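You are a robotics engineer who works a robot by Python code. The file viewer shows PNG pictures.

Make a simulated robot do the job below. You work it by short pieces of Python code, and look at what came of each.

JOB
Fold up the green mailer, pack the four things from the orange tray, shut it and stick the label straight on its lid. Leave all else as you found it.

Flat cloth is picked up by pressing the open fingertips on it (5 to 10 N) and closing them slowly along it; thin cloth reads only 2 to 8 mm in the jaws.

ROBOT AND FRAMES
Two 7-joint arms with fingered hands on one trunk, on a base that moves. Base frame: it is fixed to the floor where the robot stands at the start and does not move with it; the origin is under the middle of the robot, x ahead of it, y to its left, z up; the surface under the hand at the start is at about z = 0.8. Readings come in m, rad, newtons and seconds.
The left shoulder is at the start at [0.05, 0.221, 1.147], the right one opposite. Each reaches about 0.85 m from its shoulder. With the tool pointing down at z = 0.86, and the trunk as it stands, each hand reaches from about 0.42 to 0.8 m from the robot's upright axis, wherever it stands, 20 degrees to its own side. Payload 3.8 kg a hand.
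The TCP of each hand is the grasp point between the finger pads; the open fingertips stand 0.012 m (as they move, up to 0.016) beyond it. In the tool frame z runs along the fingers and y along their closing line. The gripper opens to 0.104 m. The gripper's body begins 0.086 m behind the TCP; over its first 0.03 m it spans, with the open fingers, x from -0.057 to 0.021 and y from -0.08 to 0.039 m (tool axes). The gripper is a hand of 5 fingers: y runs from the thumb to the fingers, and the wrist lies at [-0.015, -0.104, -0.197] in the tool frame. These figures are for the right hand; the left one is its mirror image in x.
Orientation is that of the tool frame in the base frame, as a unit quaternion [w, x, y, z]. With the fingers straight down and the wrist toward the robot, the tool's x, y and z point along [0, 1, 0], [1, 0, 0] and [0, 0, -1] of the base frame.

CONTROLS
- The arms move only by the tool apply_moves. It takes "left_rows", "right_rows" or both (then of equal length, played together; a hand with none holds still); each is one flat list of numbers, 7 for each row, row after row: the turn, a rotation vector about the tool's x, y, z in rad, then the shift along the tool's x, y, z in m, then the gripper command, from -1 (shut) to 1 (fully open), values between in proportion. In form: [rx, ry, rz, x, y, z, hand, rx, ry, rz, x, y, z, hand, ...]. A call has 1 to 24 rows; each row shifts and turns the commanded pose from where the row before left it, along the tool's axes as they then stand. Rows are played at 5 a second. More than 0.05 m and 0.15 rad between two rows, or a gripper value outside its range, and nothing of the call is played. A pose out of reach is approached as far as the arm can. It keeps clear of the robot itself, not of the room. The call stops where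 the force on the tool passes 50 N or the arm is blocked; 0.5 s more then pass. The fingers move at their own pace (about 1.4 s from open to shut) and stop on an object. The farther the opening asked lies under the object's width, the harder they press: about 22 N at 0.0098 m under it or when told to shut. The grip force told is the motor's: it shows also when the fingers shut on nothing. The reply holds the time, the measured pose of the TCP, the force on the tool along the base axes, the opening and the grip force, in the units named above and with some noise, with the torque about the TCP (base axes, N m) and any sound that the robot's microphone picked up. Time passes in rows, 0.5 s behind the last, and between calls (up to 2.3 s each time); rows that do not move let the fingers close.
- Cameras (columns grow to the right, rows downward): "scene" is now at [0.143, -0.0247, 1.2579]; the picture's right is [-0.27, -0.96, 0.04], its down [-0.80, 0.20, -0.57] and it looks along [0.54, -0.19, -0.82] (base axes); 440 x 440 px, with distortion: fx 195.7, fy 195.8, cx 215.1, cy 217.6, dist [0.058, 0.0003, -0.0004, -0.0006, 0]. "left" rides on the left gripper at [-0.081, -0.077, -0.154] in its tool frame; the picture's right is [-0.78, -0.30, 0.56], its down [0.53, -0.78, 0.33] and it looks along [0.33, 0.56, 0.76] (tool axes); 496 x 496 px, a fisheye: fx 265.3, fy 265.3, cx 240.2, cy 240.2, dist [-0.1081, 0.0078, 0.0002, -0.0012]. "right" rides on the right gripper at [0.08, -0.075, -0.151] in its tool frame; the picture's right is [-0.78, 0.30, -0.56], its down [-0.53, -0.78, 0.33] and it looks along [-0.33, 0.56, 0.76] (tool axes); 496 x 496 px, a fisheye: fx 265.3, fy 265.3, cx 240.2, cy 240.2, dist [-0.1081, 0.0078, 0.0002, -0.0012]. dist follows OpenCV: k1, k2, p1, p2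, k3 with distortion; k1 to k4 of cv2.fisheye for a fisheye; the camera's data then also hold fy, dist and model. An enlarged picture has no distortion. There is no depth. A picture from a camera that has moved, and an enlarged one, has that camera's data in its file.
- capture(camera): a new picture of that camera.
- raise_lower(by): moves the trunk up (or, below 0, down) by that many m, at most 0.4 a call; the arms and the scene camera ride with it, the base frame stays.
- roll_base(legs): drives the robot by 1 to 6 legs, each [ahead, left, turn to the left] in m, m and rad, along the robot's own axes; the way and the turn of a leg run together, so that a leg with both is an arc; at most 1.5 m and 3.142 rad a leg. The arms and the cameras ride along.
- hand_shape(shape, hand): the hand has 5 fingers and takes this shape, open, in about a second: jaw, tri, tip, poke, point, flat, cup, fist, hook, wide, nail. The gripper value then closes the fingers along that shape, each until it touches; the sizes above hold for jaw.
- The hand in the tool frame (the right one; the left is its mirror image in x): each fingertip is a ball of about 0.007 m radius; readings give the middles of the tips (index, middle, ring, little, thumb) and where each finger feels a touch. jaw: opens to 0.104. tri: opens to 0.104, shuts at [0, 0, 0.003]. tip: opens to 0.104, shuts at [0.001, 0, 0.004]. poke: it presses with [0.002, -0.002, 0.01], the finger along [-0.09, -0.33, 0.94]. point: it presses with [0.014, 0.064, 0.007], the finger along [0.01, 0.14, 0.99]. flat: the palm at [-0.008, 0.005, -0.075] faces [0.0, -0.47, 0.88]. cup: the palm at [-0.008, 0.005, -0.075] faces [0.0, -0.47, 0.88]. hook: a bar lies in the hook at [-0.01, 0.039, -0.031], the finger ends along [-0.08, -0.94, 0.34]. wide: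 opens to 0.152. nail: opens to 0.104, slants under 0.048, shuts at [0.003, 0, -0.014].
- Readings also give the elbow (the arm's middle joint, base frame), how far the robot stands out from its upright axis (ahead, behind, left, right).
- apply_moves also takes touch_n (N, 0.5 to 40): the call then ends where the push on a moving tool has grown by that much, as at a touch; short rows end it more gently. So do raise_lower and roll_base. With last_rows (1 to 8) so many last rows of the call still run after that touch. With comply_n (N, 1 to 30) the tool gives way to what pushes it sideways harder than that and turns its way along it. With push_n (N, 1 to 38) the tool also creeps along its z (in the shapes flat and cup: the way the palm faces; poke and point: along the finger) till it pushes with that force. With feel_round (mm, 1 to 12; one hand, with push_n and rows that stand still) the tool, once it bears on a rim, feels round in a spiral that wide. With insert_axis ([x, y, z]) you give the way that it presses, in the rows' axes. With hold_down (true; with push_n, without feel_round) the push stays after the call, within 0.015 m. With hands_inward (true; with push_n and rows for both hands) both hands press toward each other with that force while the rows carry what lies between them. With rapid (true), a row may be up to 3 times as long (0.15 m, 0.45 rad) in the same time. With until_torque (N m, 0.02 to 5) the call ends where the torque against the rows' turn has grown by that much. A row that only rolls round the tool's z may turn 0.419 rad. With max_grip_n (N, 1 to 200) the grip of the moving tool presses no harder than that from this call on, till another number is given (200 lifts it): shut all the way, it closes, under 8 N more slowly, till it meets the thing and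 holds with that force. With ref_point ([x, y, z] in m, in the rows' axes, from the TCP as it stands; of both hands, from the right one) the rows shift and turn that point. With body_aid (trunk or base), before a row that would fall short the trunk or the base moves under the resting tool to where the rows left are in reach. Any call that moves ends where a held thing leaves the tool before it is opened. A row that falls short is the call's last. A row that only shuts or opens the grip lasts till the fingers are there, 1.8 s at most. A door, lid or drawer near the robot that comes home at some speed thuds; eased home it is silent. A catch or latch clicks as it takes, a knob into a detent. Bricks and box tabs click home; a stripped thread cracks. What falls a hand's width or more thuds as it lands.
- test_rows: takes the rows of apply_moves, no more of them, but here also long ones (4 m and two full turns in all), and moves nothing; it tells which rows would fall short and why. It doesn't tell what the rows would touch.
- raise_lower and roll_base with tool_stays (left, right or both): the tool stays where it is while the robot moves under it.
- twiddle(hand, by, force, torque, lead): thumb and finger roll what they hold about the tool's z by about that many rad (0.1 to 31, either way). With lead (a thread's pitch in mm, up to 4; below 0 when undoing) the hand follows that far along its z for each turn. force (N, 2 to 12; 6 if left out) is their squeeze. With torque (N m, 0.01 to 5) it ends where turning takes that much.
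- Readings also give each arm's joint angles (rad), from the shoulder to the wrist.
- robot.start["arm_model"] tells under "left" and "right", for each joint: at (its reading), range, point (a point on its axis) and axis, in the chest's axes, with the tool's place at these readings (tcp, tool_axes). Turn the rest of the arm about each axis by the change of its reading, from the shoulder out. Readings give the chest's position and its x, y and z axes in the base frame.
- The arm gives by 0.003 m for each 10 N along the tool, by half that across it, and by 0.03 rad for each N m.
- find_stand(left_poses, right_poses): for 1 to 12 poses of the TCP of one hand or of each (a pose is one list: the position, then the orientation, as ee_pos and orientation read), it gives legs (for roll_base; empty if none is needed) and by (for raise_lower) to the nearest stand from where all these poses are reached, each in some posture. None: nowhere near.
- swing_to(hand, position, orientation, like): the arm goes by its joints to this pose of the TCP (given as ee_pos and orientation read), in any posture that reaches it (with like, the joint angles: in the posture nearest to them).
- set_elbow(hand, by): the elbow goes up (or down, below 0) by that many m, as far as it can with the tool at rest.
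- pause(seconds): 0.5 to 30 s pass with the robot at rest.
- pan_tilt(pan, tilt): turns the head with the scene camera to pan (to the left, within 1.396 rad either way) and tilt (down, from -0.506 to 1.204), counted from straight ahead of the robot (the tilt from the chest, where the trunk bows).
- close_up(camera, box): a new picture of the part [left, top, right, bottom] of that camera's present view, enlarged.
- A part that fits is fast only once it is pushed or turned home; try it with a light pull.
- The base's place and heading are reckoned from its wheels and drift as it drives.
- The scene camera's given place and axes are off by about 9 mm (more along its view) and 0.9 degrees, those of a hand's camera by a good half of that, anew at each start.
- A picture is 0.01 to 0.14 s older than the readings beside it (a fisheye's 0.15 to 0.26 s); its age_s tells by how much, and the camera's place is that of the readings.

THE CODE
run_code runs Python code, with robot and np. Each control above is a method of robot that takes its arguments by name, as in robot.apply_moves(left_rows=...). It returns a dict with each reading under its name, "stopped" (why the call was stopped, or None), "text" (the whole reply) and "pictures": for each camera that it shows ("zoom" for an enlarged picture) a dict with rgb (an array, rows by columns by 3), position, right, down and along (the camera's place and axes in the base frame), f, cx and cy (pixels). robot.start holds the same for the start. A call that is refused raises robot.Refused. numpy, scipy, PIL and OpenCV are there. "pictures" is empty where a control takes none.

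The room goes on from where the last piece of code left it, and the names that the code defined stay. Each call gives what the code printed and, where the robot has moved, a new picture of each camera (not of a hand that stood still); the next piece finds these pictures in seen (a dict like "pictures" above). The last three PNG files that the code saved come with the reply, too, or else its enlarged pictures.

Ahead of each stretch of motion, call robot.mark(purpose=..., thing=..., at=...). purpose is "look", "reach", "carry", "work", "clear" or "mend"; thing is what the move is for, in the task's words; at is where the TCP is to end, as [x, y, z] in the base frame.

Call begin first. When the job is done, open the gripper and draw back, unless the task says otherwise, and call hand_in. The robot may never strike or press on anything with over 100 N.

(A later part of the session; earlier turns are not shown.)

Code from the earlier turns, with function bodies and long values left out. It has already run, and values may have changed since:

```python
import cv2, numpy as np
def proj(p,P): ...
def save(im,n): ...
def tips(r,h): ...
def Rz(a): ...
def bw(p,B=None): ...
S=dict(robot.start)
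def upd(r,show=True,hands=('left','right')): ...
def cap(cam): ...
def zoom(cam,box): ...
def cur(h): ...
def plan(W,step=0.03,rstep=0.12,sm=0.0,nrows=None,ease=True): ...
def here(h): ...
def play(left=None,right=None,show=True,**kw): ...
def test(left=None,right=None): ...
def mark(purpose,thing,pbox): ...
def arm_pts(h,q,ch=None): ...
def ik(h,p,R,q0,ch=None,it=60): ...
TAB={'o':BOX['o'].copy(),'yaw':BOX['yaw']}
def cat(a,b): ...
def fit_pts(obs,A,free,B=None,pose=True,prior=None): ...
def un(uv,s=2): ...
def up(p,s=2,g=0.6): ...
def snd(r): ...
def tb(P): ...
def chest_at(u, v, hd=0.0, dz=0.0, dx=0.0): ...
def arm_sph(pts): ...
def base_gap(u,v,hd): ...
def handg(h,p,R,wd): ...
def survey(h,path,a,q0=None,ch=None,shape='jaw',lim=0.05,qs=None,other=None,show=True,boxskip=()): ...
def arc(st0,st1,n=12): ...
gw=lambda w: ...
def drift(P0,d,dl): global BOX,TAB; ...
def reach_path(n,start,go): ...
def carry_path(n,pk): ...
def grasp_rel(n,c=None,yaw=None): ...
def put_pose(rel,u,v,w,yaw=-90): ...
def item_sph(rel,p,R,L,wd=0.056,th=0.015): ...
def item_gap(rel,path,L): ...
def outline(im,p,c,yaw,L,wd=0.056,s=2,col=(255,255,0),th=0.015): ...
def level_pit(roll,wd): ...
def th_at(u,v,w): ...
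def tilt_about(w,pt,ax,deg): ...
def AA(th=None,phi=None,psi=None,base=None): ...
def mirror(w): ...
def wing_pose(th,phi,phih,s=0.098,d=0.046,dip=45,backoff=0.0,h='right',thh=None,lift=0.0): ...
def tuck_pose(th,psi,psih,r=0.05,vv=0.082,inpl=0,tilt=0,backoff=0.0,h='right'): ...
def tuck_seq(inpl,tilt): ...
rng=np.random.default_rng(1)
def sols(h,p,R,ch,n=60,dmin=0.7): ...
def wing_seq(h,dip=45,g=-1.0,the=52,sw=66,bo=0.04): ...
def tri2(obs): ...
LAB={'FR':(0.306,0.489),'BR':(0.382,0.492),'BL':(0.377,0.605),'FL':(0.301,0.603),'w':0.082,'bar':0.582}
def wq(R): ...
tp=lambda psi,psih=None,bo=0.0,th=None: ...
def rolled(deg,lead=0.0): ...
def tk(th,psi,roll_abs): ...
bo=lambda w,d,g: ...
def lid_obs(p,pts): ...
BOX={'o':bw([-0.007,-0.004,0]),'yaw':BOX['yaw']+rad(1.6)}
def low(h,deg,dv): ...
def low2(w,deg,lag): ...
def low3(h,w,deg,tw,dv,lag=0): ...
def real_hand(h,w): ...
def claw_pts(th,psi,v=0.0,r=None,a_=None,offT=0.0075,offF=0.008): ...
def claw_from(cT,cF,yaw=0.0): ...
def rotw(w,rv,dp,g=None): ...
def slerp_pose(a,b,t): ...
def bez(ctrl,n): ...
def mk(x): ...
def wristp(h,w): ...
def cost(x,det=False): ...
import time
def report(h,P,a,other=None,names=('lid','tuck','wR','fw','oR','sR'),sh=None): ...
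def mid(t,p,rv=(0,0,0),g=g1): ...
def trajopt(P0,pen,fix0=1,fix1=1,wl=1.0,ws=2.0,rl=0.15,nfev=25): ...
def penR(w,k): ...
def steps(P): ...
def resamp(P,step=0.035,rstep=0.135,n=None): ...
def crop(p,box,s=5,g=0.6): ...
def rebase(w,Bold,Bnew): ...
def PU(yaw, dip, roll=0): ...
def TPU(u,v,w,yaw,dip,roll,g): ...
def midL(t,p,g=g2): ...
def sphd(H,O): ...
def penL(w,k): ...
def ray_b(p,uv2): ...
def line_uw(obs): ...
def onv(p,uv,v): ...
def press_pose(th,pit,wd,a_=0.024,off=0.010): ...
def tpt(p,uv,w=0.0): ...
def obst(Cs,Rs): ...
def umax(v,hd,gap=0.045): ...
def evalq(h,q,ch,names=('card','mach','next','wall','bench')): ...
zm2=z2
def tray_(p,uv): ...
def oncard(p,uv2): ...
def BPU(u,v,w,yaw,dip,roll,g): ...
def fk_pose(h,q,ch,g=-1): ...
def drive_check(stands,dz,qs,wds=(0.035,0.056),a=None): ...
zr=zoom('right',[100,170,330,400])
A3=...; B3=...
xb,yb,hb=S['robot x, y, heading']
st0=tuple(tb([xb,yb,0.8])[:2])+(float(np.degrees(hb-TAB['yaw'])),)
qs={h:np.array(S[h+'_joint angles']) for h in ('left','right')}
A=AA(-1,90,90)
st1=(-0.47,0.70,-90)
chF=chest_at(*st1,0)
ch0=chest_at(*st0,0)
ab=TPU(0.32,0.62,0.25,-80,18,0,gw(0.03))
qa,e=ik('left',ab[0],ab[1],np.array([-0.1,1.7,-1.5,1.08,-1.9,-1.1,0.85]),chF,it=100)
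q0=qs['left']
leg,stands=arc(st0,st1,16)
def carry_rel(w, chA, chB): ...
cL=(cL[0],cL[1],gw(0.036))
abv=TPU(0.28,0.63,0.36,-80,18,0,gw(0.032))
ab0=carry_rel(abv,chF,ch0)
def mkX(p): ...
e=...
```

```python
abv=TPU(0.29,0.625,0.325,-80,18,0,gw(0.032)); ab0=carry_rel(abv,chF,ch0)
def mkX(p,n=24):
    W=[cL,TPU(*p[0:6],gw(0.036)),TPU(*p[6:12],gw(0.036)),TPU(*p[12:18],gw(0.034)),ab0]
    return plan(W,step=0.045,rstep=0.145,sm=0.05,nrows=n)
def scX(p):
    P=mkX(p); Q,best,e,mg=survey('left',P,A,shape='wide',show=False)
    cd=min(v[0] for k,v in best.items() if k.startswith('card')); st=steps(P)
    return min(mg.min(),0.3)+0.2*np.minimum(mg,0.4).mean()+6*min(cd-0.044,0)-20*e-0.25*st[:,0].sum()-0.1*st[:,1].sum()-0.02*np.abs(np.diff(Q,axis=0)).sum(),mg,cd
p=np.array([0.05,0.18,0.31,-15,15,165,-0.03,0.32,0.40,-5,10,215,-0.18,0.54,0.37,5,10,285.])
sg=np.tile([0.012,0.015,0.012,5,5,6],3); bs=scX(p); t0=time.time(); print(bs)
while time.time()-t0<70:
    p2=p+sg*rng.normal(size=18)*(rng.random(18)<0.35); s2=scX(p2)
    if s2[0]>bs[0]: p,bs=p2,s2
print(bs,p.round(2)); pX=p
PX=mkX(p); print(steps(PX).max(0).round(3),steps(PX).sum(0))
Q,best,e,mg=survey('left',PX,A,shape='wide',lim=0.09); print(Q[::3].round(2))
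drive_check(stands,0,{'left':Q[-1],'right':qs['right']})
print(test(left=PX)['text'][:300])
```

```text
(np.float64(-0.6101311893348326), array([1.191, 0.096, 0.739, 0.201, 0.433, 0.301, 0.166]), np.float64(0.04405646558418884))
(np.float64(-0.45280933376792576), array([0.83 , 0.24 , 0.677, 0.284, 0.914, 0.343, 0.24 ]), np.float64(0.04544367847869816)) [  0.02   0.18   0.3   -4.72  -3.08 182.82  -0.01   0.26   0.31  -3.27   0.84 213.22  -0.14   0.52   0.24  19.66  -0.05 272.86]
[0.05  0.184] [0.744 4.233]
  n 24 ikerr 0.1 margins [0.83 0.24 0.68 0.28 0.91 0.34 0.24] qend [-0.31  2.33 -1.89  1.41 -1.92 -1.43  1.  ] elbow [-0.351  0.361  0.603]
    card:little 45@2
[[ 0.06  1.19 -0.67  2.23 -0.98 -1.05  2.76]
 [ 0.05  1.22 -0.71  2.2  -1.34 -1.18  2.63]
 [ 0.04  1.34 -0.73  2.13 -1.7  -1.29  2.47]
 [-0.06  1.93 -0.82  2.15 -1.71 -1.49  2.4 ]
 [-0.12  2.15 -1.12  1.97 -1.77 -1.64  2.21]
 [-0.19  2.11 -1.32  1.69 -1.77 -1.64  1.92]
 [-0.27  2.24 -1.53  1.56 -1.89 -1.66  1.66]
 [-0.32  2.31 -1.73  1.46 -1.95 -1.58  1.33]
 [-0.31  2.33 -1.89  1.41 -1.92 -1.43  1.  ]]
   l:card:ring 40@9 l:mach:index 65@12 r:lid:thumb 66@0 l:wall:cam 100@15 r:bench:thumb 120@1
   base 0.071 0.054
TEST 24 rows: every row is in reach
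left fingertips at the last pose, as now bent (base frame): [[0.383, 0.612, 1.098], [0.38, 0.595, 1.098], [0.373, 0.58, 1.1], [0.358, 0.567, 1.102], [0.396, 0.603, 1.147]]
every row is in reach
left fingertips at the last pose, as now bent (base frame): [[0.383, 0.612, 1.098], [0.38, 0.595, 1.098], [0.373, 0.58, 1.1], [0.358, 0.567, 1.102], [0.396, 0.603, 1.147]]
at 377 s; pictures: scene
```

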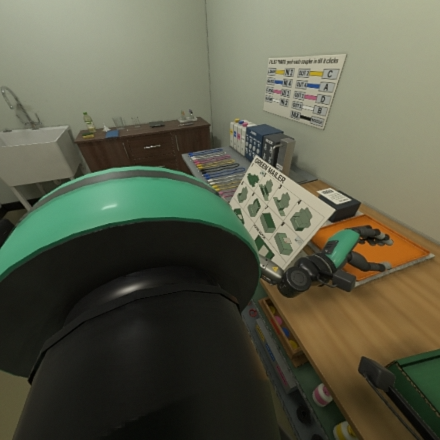

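```python
abv=TPU(0.29,0.625,0.352,-80,18,0,gw(0.032)); ab0=carry_rel(abv,chF,ch0)
def scX(p):
    P=mkX(p); Q,best,e,mg=survey('left',P,A,shape='wide',show=False)
    _,b2,_,_=survey('left',P[4:],A,shape='wide',show=False,qs=Q[4:])
    cd=min(v[0] for k,v in best.items() if k.startswith('card')); c2=min(v[0] for k,v in b2.items() if k.startswith('card')); st=steps(P)
    return min(mg.min(),0.18)+0.2*np.minimum(mg,0.4).mean()+6*min(cd-0.046,0)+6*min(c2-0.07,0)-20*e-0.5*st[:,0].sum()-0.1*st[:,1].sum()-0.02*np.abs(np.diff(Q,axis=0)).sum(),mg,cd,c2
p=pX.copy(); p[8]=0.34; p[14]=0.32; p[6]=-0.04; p[12]=-0.18; bs=scX(p); t0=time.time(); print(bs)
while time.time()-t0<70:
    p2=p+0.7*sg*rng.normal(size=18)*(rng.random(18)<0.35); s2=scX(p2)
    if s2[0]>bs[0]: p,bs=p2,s2
print(bs,p.round(2)); pX=p
PX=mkX(p); print(steps(PX).max(0).round(3),steps(PX).sum(0))
print([tb(bw(w[0])).round(2).tolist() for w in PX[::3]])
Q,best,e,mg=survey('left',PX,A,shape='wide',lim=0.09); print(Q[::3].round(2))
drive_check(arc(st0,st1,31)[1],0,{'left':Q[-1],'right':qs['right']})
print(test(left=PX)['text'][:30])
```

```text
(np.float64(-0.7606230959128398), array([0.898, 0.19 , 0.654, 0.258, 0.856, 0.22 , 0.24 ]), np.float64(0.04544364943197551), np.float64(0.0609305378806737))
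(np.float64(-0.6965228854822572), array([0.921, 0.182, 0.657, 0.226, 0.852, 0.309, 0.24 ]), np.float64(0.04675030690423882), np.float64(0.07048632322284114)) [  0.04   0.17   0.29  -9.81   9.67 176.19  -0.05   0.28   0.35  -0.65   2.09 219.18  -0.17   0.53   0.31  25.02   0.03 274.43]
[0.049 0.183] [0.732 4.207]
[[0.06, 0.16, 0.23], [0.05, 0.17, 0.26], [0.02, 0.2, 0.31], [-0.04, 0.28, 0.34], [-0.11, 0.4, 0.33], [-0.17, 0.53, 0.31], [-0.24, 0.58, 0.33], [-0.31, 0.63, 0.34], [-0.36, 0.67, 0.35]]
  n 24 ikerr 0.1 margins [0.92 0.18 0.66 0.23 0.85 0.31 0.24] qend [-0.23  2.38 -1.91  1.39 -2.01 -1.43  1.06] elbow [-0.362  0.35   0.62 ]
    card:little 47@1
[[ 0.06  1.19 -0.67  2.23 -0.98 -1.05  2.76]
 [ 0.06  1.3  -0.69  2.24 -1.26 -1.1   2.62]
 [ 0.    1.64 -0.7   2.27 -1.5  -1.24  2.5 ]
 [-0.01  2.16 -0.94  2.27 -1.64 -1.58  2.42]
 [-0.04  2.38 -1.27  2.11 -1.73 -1.69  2.25]
 [-0.08  2.35 -1.49  1.85 -1.72 -1.68  1.97]
 [-0.17  2.38 -1.65  1.62 -1.9  -1.69  1.72]
 [-0.22  2.38 -1.8   1.46 -2.   -1.59  1.39]
 [-0.23  2.38 -1.91  1.39 -2.01 -1.43  1.06]]
   l:card:ring 56@19 r:lid:thumb 66@0 l:mach:index 80@24 l:wall:cam 100@30 r:bench:thumb 120@1
   base 0.071 0.054
TEST 24 rows: every row is in reach
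left fingertips at the last pose, as now bent (base frame): [[0.383, 0.612, 1.126], [0.38, 0.595, 1.126], [0.373, 0.58, 1.127], [0.358, 0.567, 1.129], [0.396, 0.603, 1.174]]
every row is in reach
left fin
at 377 s; pictures: scene
```

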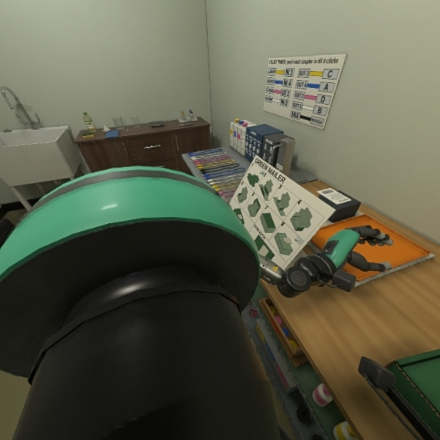

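```python
mark('reach','label on its dispenser',PX[-1][0])
r=play(left=PX,rapid=True); pL=PX
print(tb(S['left_elbow']),tb(S['chest position']))
qs={h:np.array(S[h+'_joint angles']) for h in ('left','right')}
drive_check(arc(st0,st1,31)[1],0,qs)
pic=cap('scene'); pl=cap('left')
save(np.hstack([up(pl,2,0.6)[:880,:880],up(pic,2,0.7)]),'o.png')
```

```text
t 381.7 stopped: None
  left box [-0.481  0.738  0.351] F [ 0.266 -0.315  0.2  ] w 0.0315 gf 0.0 q [-0.112, 2.398, -1.894, 1.381, -2.117, -1.365, 1.096]
  right box [-0.085  0.004  0.147] F [ 0.007  1.118 -0.6  ] w 0.055 gf 0.1 q [-0.084, 0.047, -0.812, 2.215, -0.89, -1.276, 0.782]
  | left joints allow a turn about the tool's z of: [3.84, -1.047]
  err left [-0.379  2.797 -1.3  ] mm 0.5 deg
[-0.382  0.345  0.629] [-0.437 -0.094  0.435]
   l:card:ring 56@19 r:lid:thumb 67@0 l:mach:index 77@24 l:wall:cam 98@30
   base 0.071 0.054
at 382 s; pictures: scene, left, o.png
```

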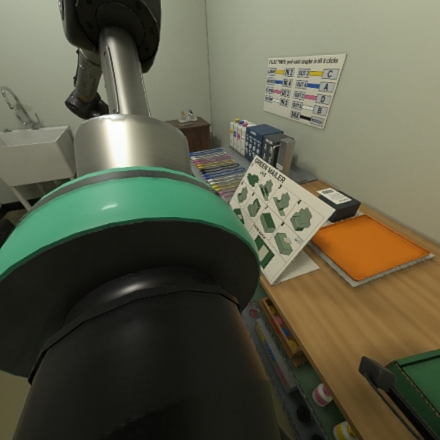

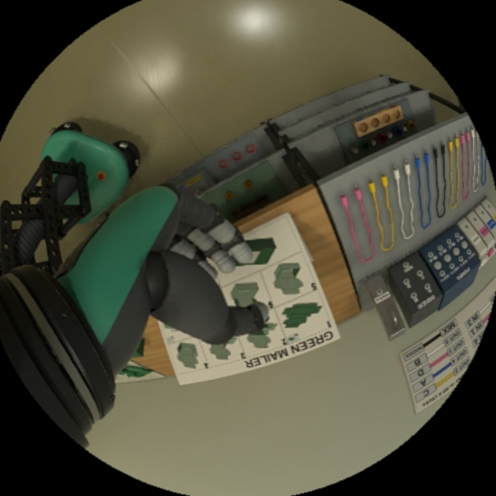

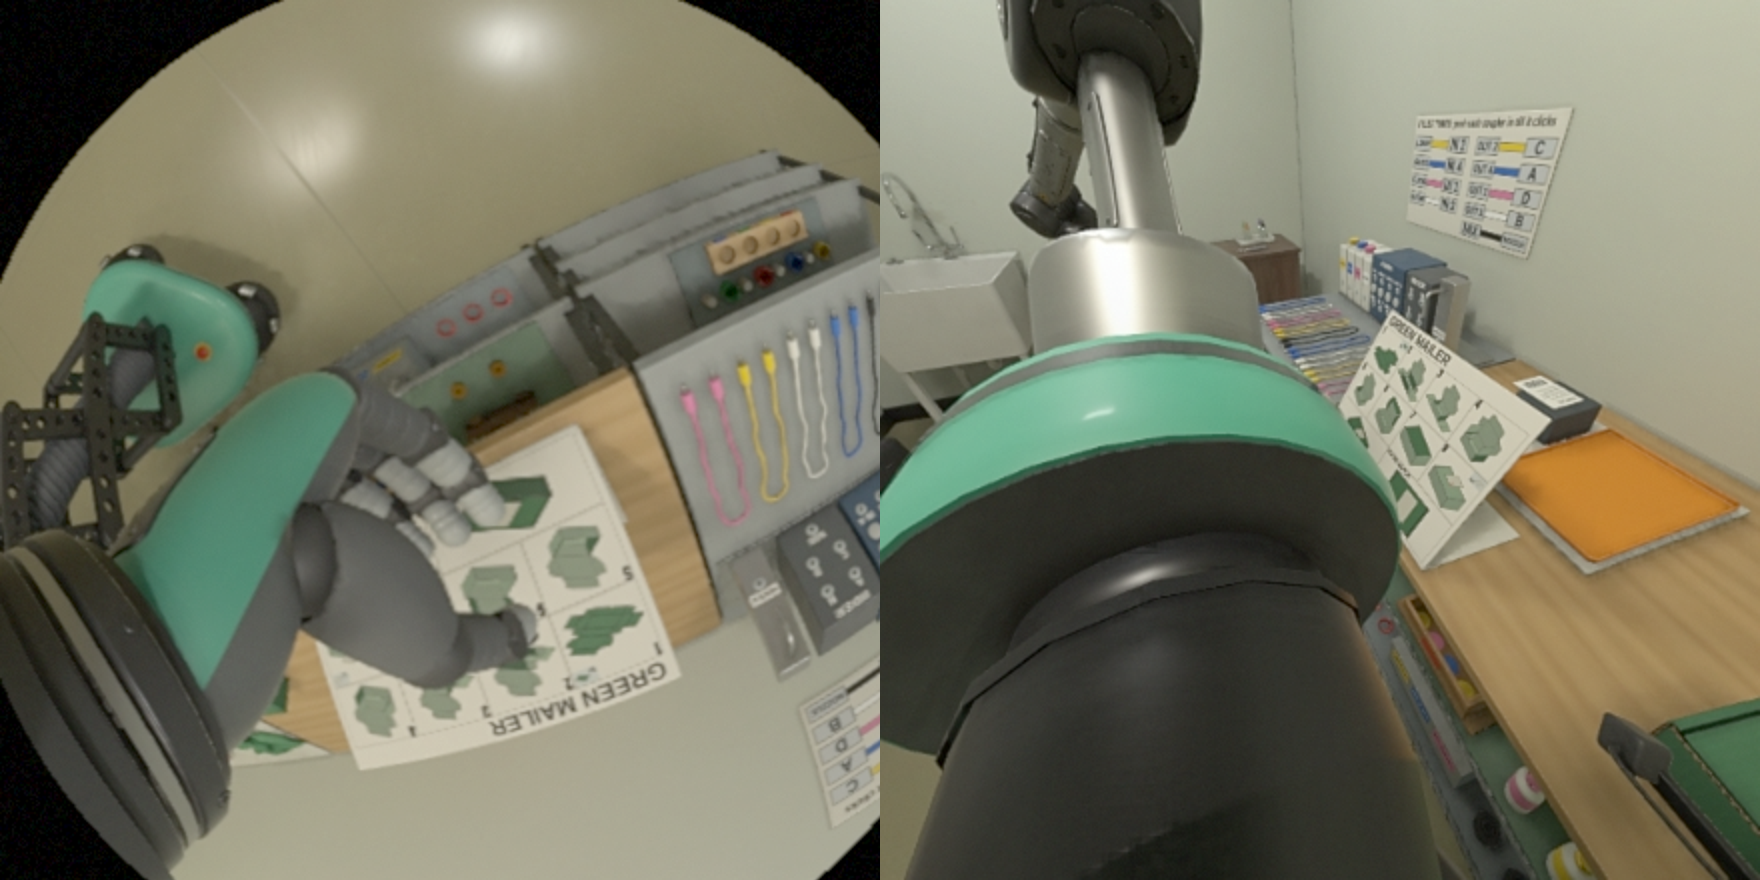

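```python
plX=pl; picX=pic
print('cam',tb(pl['position']))
for n,uv,w in (('leg foot',(530,247),-0.8),('leg foot2',(545,243),-0.8),('far foot',(775,152),-0.8),('rear wheel',(135,247),-0.74),('left wheel',(270,295),-0.74),('bench corner',(630,370),0),('next corner',(637,362),0),('bench back corner',(720,622),0),('post base R',(733,562),0),('post base L',(768,545),0),('card TL',(680,678),0.264),('card TR',(360,770),0.264),('card BL',(580,425),0),('post top R',(780,678),0.24),('post top L',(814,662),0.24)):
    print(n,tpt(pl,un(uv),w).round(3))
X,e=tri2([(zm2,(1446-880,313)),(pl,(780,678))]); print('post top front right',tb(X),e)
X,e=tri2([(zm2,(1383-880,296)),(pl,(814,662))]); print('post top front left',tb(X),e)
z=zoom('left',[340,250,440,350]); zpost=z; z2=zoom('left',[230,90,350,210]); save(np.hstack([up(z,2,0.6),up(z2,2,0.6)]),'o.png')
```

```text
cam [-0.495  0.721  0.472]
leg foot [-0.088  0.804 -0.8  ]
leg foot2 [-0.081  0.843 -0.8  ]
far foot [-0.108  1.645 -0.8  ]
rear wheel [-0.73  -0.025 -0.74 ]
left wheel [-0.346  0.204 -0.74 ]
bench corner [-0.169  0.791  0.   ]
next corner [-0.175  0.802  0.   ]
bench back corner [0.465 0.811 0.   ]
post base R [0.273 0.858 0.   ]
post base L [0.28  0.931 0.   ]
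card TL [0.011 0.708 0.264]
card TR [-0.001  0.314  0.264]
card BL [-0.131  0.714  0.   ]
post top R [0.266 0.847 0.24 ]
post top L [0.287 0.912 0.24 ]
post top front right [0.27  0.847 0.238] [1.1, 1.1]
post top front left [0.268 0.907 0.241] [4.8, 4.8]
at 382 s; pictures: o.png
```

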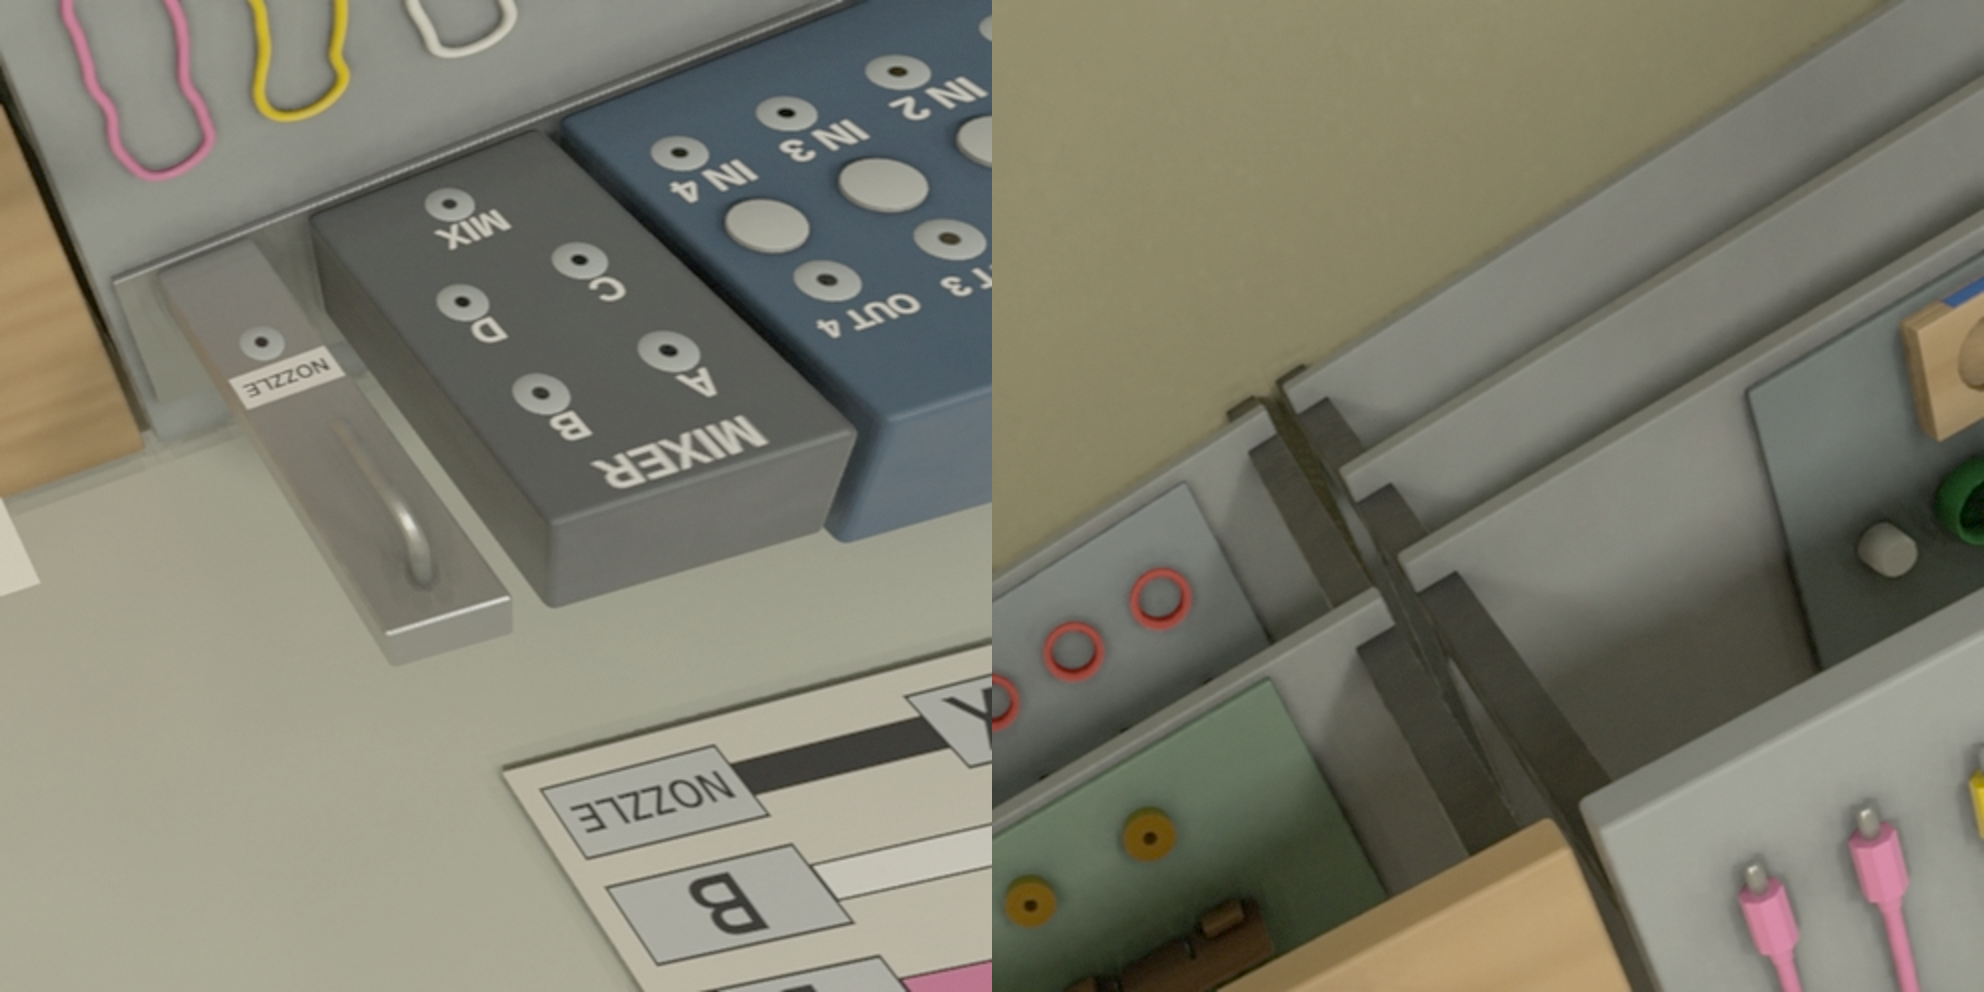

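```python
MACH=[[0.19,0.842,0],[0.47,1.5,0.25]]
st1=(-0.468,0.70,-90); leg,stands=arc(st0,st1,16); print(leg)
chF=chest_at(*st1,0)
mark('reach','label on its dispenser',carry_rel(here('left'),ch0,chF)[0])
r=robot.roll_base(legs=[leg]); upd(r); snd(r)
xb,yb,hb=S['robot x, y, heading']
stN=tuple(tb([xb,yb,0.8])[:2])+(float(np.degrees(hb-TAB['yaw'])),); print(np.round(stN,3),tb(S['left_ee_pos']))
pic=cap('scene'); pl=cap('left'); pr=cap('right')
save(np.hstack([up(pl,2,0.6)[:880],up(pic,2,0.7)]),'o.png')
```

```text
[-0.6556792558444449, 0.5932131676241542, -1.5897857346929727]
t 388.7 stopped: None
  left box [0.167 0.708 0.35 ] F [ 0.402 -0.137 -0.2  ] w 0.0315 gf 0.2 q [-0.113, 2.4, -1.892, 1.384, -2.115, -1.365, 1.1]
  right box [-0.58   0.339  0.146] F [ 0.001  0.224 -0.7  ] w 0.055 gf 0.0 q [-0.084, 0.047, -0.813, 2.213, -0.89, -1.276, 0.782]
  | cut short: leg 1
SOUND []
[ -0.477   0.689 -90.872] [0.283 0.591 0.35 ]
at 389 s; pictures: scene, right, left, o.png
```

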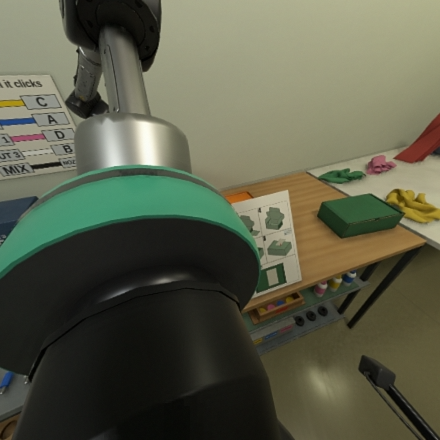

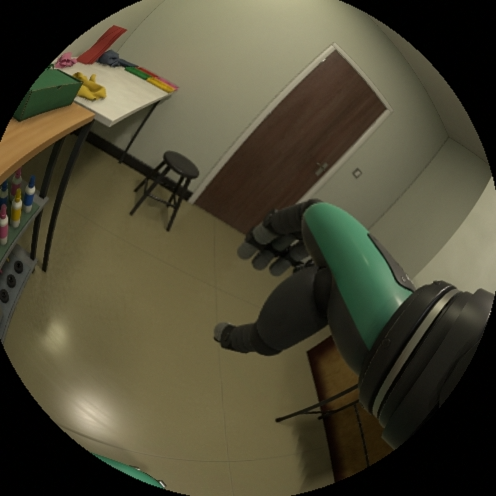

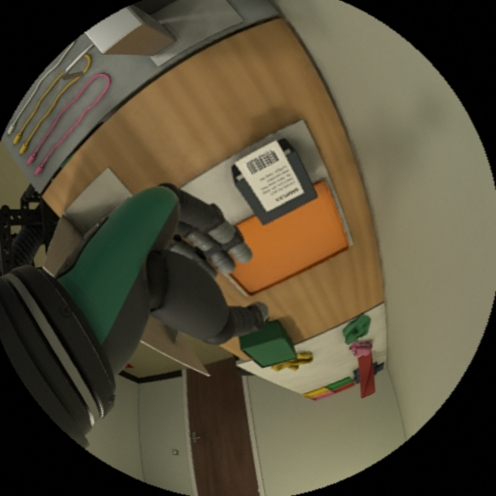

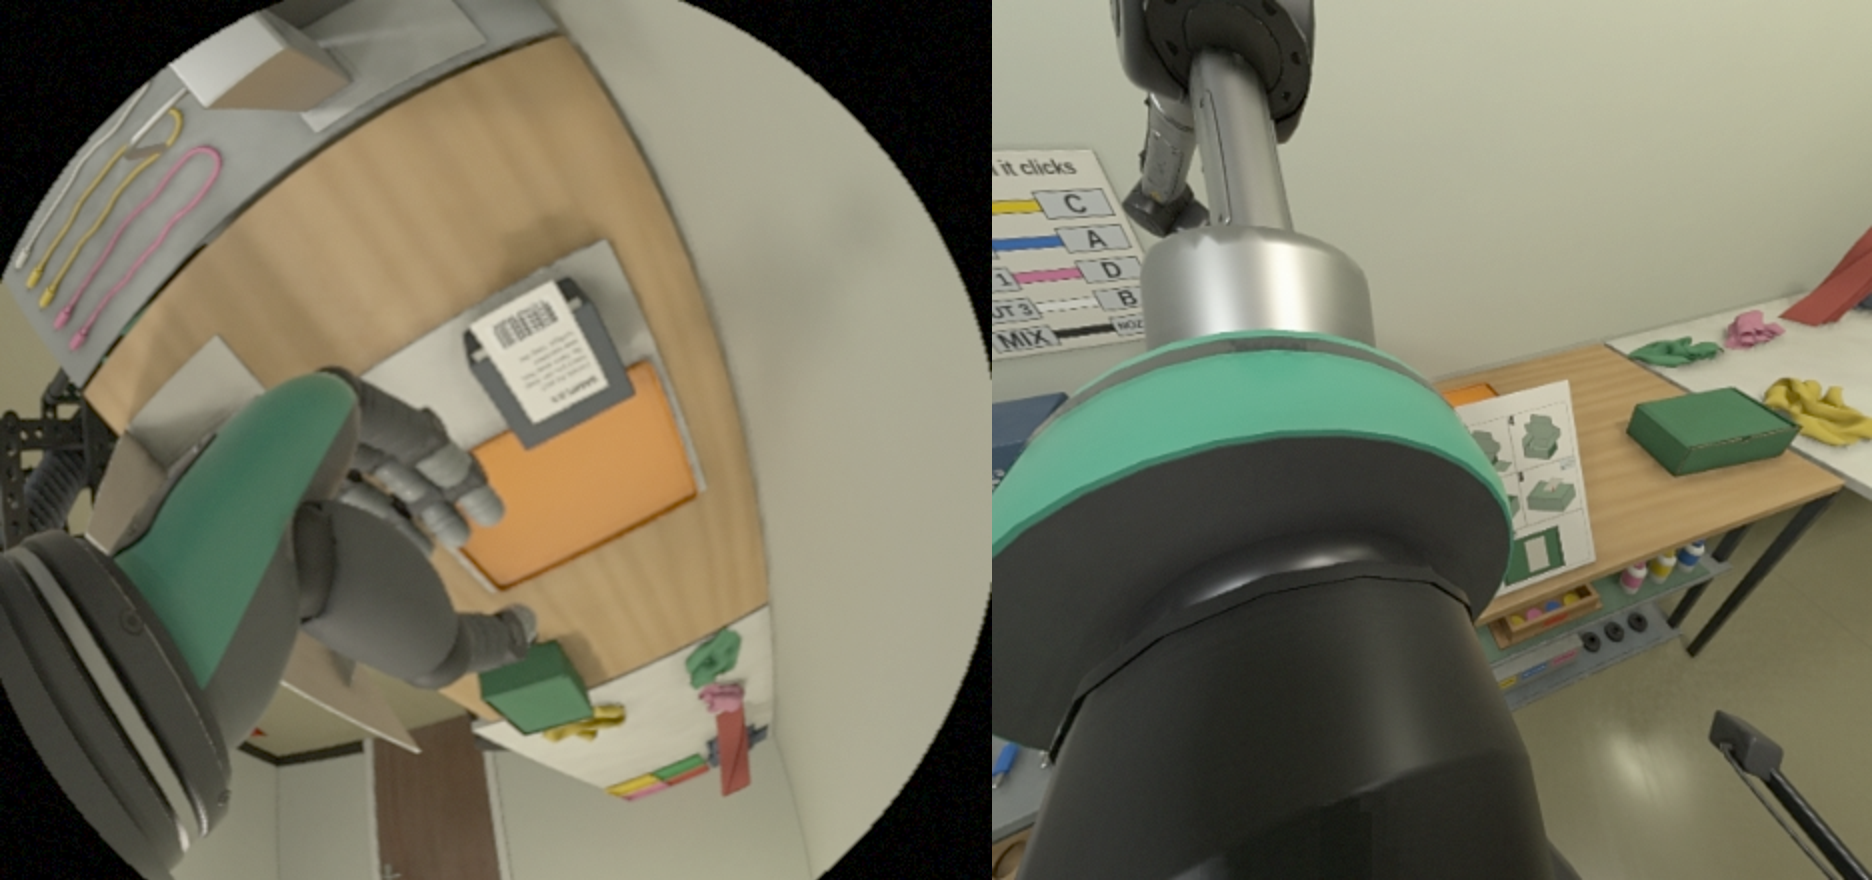

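```python
print('\n'.join(l[:200] for l in r['text'].split('\n') if not l.startswith(('left_','right_'))))
z=zoom('left',[215,120,335,240]); zl0=z; save(up(z,2,0.8),'o.png')
z2=zoom('left',[0,150,80,300]); save(up(z2,2,0.5),'o2.png')
```

```text
time_s: 388.7
trunk travel left (down, up): [-0.306, 0.15]
robot x, y, heading: [0.2843, 0.6662, -1.966]
stands out: [0.451, 0.362, 0.778, 0.335]
chest position: [0.2878, 0.6736, 1.2354]
chest axes: [[-0.3841, -0.9213, -0.0612], [0.923, -0.3848, 0.0001], [-0.0237, -0.0564, 0.9981]]
head pan, tilt: [1.248, 0.651]
cut short: leg 1
at 389 s; pictures: o.png, o2.png
```

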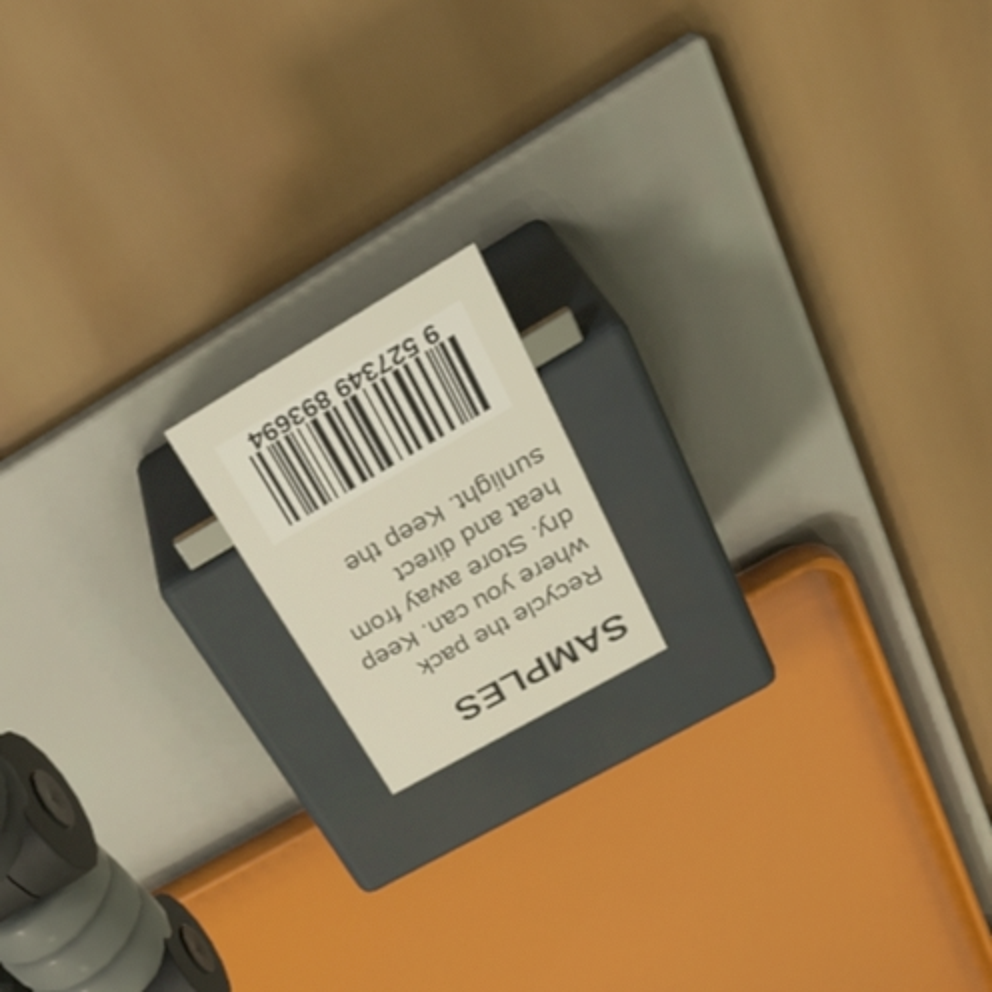

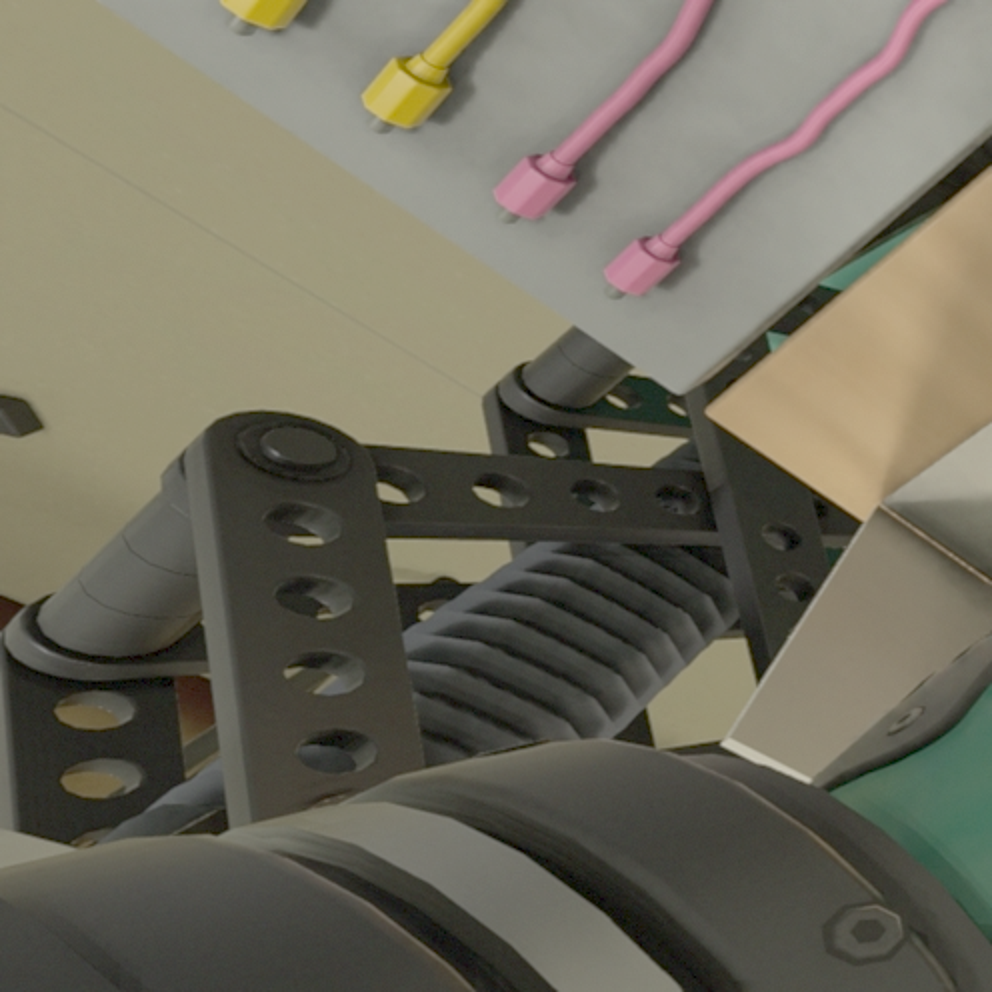

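```python
print('cam',tb(zl0['position']))
obsL={'BL':(473,243),'FL':(165,431),'FR':(394,794),'BR':(667,648)}
M_={k:tpt(zl0,un(uv),0.082) for k,uv in obsL.items()}
for k in M_: print(k,M_[k].round(4),LAB[k])
print('sides',[round(float(np.linalg.norm(M_[a]-M_[b])),4) for a,b in (('BL','FL'),('BR','FR'),('BL','BR'),('FL','FR'))])
for n,uv,w in (('bar B out',(570,308),0.081),('bar F out',(175,541),0.081),('bar B in',(583,343),0.081),('top BL',(628,328),0.08),('top FL',(163,590),0.08),('top BR',(775,678),0.08),('top FR',(370,890),0.08),('bot BL',(541,219),0.004),('bot FL',(138,464),0.004)):
    print(n,tpt(zl0,un(uv),w).round(4))
for n,uv,w in (('post top FR',(205,108),0.24),('post top BR',(277,52),0.24),('post base BR',(350,85),0.003),('post base FR',(305,112),0.003),('bench back corner',(558,35),0),('bench front corner',(85,388),0),('tray BR',(698,495),0.023),('tray FR',(502,588),0.023)):
    print(n,tpt(pl,un(uv),w).round(3))
```

```text
cam [0.341 0.724 0.472]
BL [0.364 0.563 0.082] (0.377, 0.605)
FL [0.289 0.562 0.082] (0.301, 0.603)
FR [0.289 0.447 0.082] (0.306, 0.489)
BR [0.365 0.448 0.082] (0.382, 0.492)
sides [0.0756, 0.0762, 0.1152, 0.1153]
bar B out [0.377 0.538 0.081]
bar F out [0.277 0.538 0.081]
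bar B in [0.376 0.53  0.081]
top BL [0.386 0.527 0.08 ]
top FL [0.268 0.529 0.08 ]
top BR [0.386 0.422 0.08 ]
top FR [0.27  0.422 0.08 ]
bot BL [0.386 0.527 0.004]
bot FL [0.267 0.526 0.004]
post top FR [0.272 0.805 0.24 ]
post top BR [0.314 0.806 0.24 ]
post base BR [0.317 0.805 0.003]
post base FR [0.271 0.807 0.003]
bench back corner [0.503 0.763 0.   ]
bench front corner [-0.135  0.76   0.   ]
tray BR [0.42  0.185 0.023]
tray FR [0.124 0.189 0.023]
at 389 s; pictures: none, as the robot has not moved
```

```python
old=np.array([LAB[k] for k in obsL]); new=np.array([M_[k][:2] for k in obsL])
a_,b_=old-old.mean(0),new-new.mean(0); dl=np.degrees(np.arctan2((a_[:,0]*b_[:,1]-a_[:,1]*b_[:,0]).sum(),(a_*b_).sum()))
print(old.mean(0),new.mean(0)-old.mean(0),dl)
drift(old.mean(0),new.mean(0)-old.mean(0),dl)
M_={k:tpt(zl0,un(uv),0.082) for k,uv in obsL.items()}; print({k:v.round(4).tolist() for k,v in M_.items()})
stN=tuple(tb([xb,yb,0.8])[:2])+(float(np.degrees(hb-TAB['yaw'])),); print(np.round(stN,3),base_gap(*stN))
print('post',tpt(pl,un((205,108)),0.24).round(3),tpt(pl,un((277,52)),0.24).round(3),'bar',tpt(zl0,un((570,308)),0.081).round(4),tpt(zl0,un((175,541)),0.081).round(4),'wall',tpt(pl,un((660,190)),0).round(3),tpt(pl,un((735,420)),0).round(3))
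E_=0.5*(M_['BL']+M_['FL']); F_=0.5*(M_['BR']+M_['FR']); ax=(F_-E_)/np.linalg.norm(F_-E_); yawL=np.degrees(np.arctan2(ax[1],ax[0])); print(E_.round(4),yawL)
side=np.array([-ax[1],ax[0],0])
def LP(d,dw,dy,dip,wd,ds=-0.003):
    p=E_+ax*d+side*ds+[0,0,dw]; return TPU(*p,yawL+dy,dip,0,gw(wd))
c0=here('left'); c0=(c0[0],c0[1],gw(0.032)); print(tb(bw(c0[0])))
gL=LP(0.009,0.0025,5,18,0.032); preL=LP(-0.02,0.012,5,25,0.032)
PD=plan([c0,LP(-0.024,0.10,6,24,0.032,ds=-0.015),preL],step=0.04,rstep=0.1,sm=0.05)
Q,best,e,mg=survey('left',PD+[gL],A,shape='wide',lim=0.1); print(Q[::2].round(2))
print(test(left=PD+[gL])['text'][:200])
```

```text
[0.342 0.547] [-0.015 -0.042] -1.9670784127148047
{'BL': [0.3769, 0.6063, 0.082], 'FL': [0.3013, 0.6033, 0.082], 'FR': [0.3058, 0.4882, 0.082], 'BR': [0.3819, 0.4912, 0.082]}
[ -0.468   0.703 -88.905] (np.float64(0.072), np.float64(0.74))
post [0.277 0.846 0.24 ] [0.319 0.847 0.24 ] bar [0.39  0.582 0.081] [0.291 0.579 0.081] wall [0.525 0.619 0.   ] [0.53  0.302 0.   ]
[0.339 0.605 0.082] -87.64343839281098
[0.295 0.632 0.35 ]
  n 9 ikerr 0.0 margins [1.   0.17 0.68 0.87 0.72 0.65 1.9 ] qend [-0.1   1.7  -1.68  0.9  -2.07 -1.07  0.99] elbow [0.047 0.683 0.443]
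    block:middle 4@9 bench:middle 34@9 mach:forearm 41@8 mach:wrist 46@8 wall:cam 47@8
[[-0.11  2.4  -1.89  1.39 -2.11 -1.36  1.1 ]
 [-0.12  2.29 -1.85  1.36 -2.11 -1.28  1.05]
 [-0.14  2.13 -1.79  1.27 -2.11 -1.18  1.02]
 [-0.15  1.94 -1.73  1.12 -2.13 -1.09  1.02]
 [-0.15  1.77 -1.69  0.95 -2.15 -1.05  1.04]]
TEST 9 rows: every row is in reach
left fingertips at the last pose, as now bent (base frame): [[0.985, 0.246, 0.862], [0.969, 0.251, 0.862], [0.954, 0.259, 0.862], [0.943, 0.275, 0.864], [0.975, 0.235, 0.907]]
every row is in reach
left fingertips at the last pose, as now bent (base frame): [[0.985, 0.246, 0.862], [0.969, 0.251, 0.862], [0.954, 0.259, 0.862], [0.943, 0.275, 0.864], [0.975, 0.235, 0.907]]
at 389 s; pictures: scene
```

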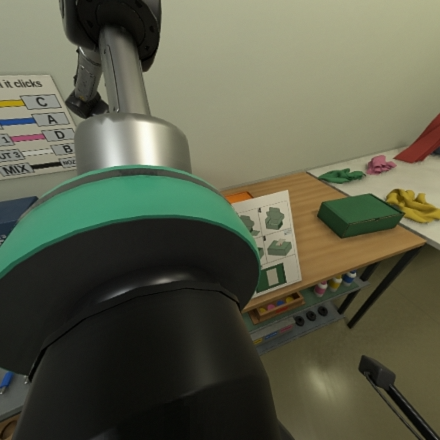

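```python
mark('reach','label on its dispenser',preL[0])
r=play(left=PD); pL=PD
print(tb(S['left_elbow']),tb(S['left_ee_pos']))
pl=cap('left'); z=zoom('left',[190,190,370,370]); zl1=z
save(np.hstack([up(pl,2,0.7),up(z,2,0.8)]),'o.png')
```

```text
t 390.9 stopped: None
  left box [0.216 0.746 0.095] F [-1.124  0.192 -0.5  ] w 0.0315 gf 0.1 q [-0.18, 1.772, -1.682, 0.956, -2.126, -1.063, 1.031]
  right box [-0.558  0.356  0.147] F [ 0.135 -0.041 -0.5  ] w 0.055 gf 0.3 q [-0.084, 0.047, -0.813, 2.213, -0.89, -1.276, 0.782]
  | left joints allow a turn about the tool's z of: [2.443, -0.349]
  err left [-0.453  1.352  0.8  ] mm 0.2 deg
[0.044 0.677 0.462] [0.335 0.626 0.095]
at 391 s; pictures: scene, left, o.png
```

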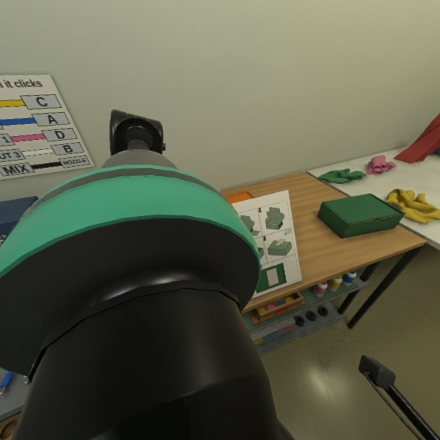

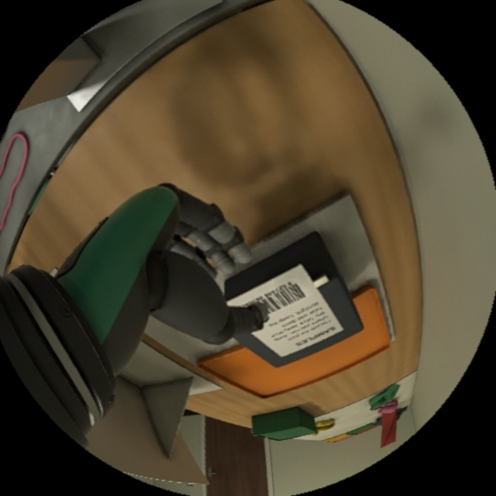

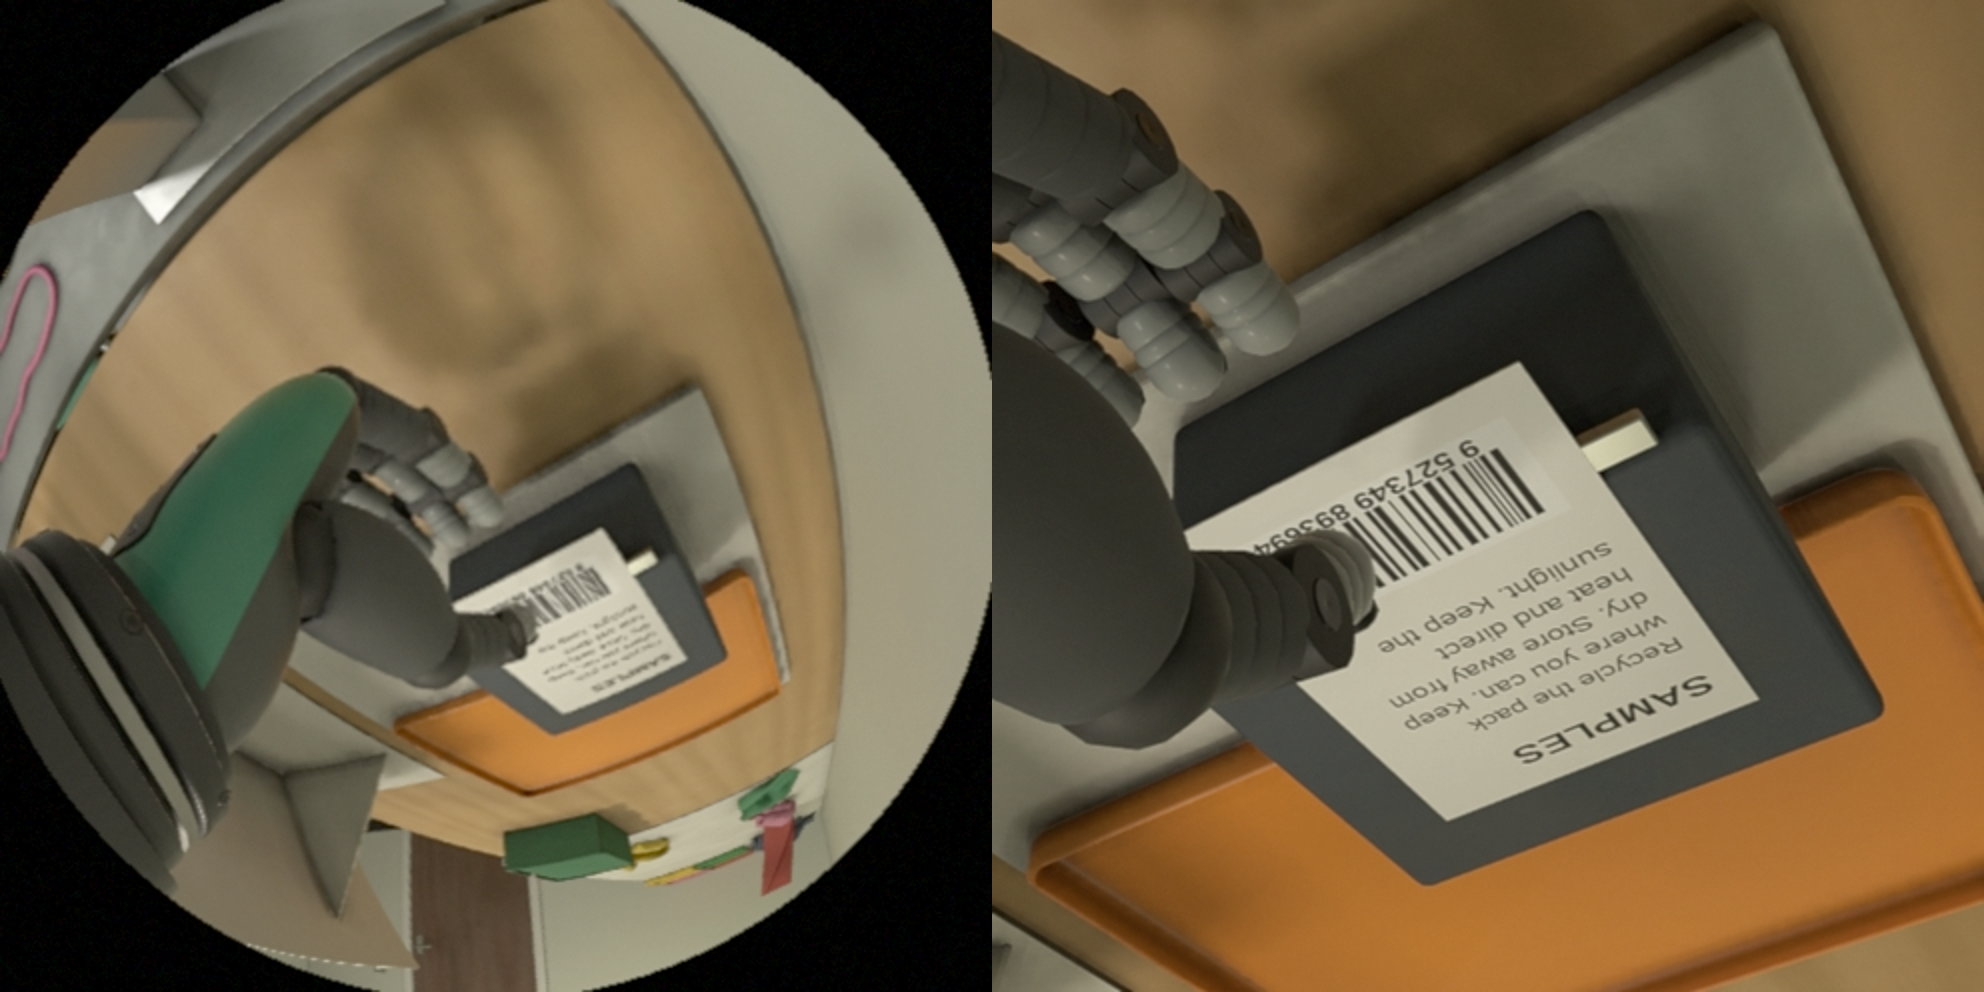

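```python
o1={'BL':(528,361),'BR':(767,699),'FR':(456,821)}
for k,uv in o1.items():
    X,e=tri2([(zl0,obsL[k]),(zl1,uv)]); print(k,tb(X).round(4),e,'on plane',tpt(zl1,un(uv),0.082).round(4))
X,e=tri2([(zl0,(570,308)),(zl1,(645,416))]); print('bar',tb(X).round(4),e)
X,e=tri2([(zl0,(583,343)),(zl1,(666,443))]); print('bar in',tb(X).round(4),e)
T=tips(S,'left'); print(tb(T).round(4))
im=up(zl1,2,0.8).copy(); import cv2
for t in T:
    u,v=proj(zl1,t); d=np.linalg.norm(t-zl1['position']); cv2.circle(im,(int(round(2*u+0.5)),int(round(2*v+0.5))),int(2*zl1['f']*0.007/d),(255,0,0),1)
save(im[150:750,0:600].repeat(2,0).repeat(2,1),'o.png')
print(zl1['f'],np.linalg.norm(T[0]-zl1['position']))
```

```text
BL [0.376 0.608 0.085] [0.5, 0.5] on plane [0.376 0.605 0.082]
BR [0.381 0.494 0.085] [0.6, 0.6] on plane [0.38  0.488 0.082]
FR [0.306 0.491 0.086] [0.4, 0.4] on plane [0.303 0.485 0.082]
bar [0.389 0.585 0.085] [1.1, 1.1]
bar in [0.389 0.575 0.083] [0.7, 0.7]
[[0.341 0.633 0.072]
 [0.324 0.631 0.072]
 [0.307 0.633 0.073]
 [0.29  0.642 0.077]
 [0.336 0.613 0.115]]
581.6 0.19936835800400504
at 391 s; pictures: o.png
```

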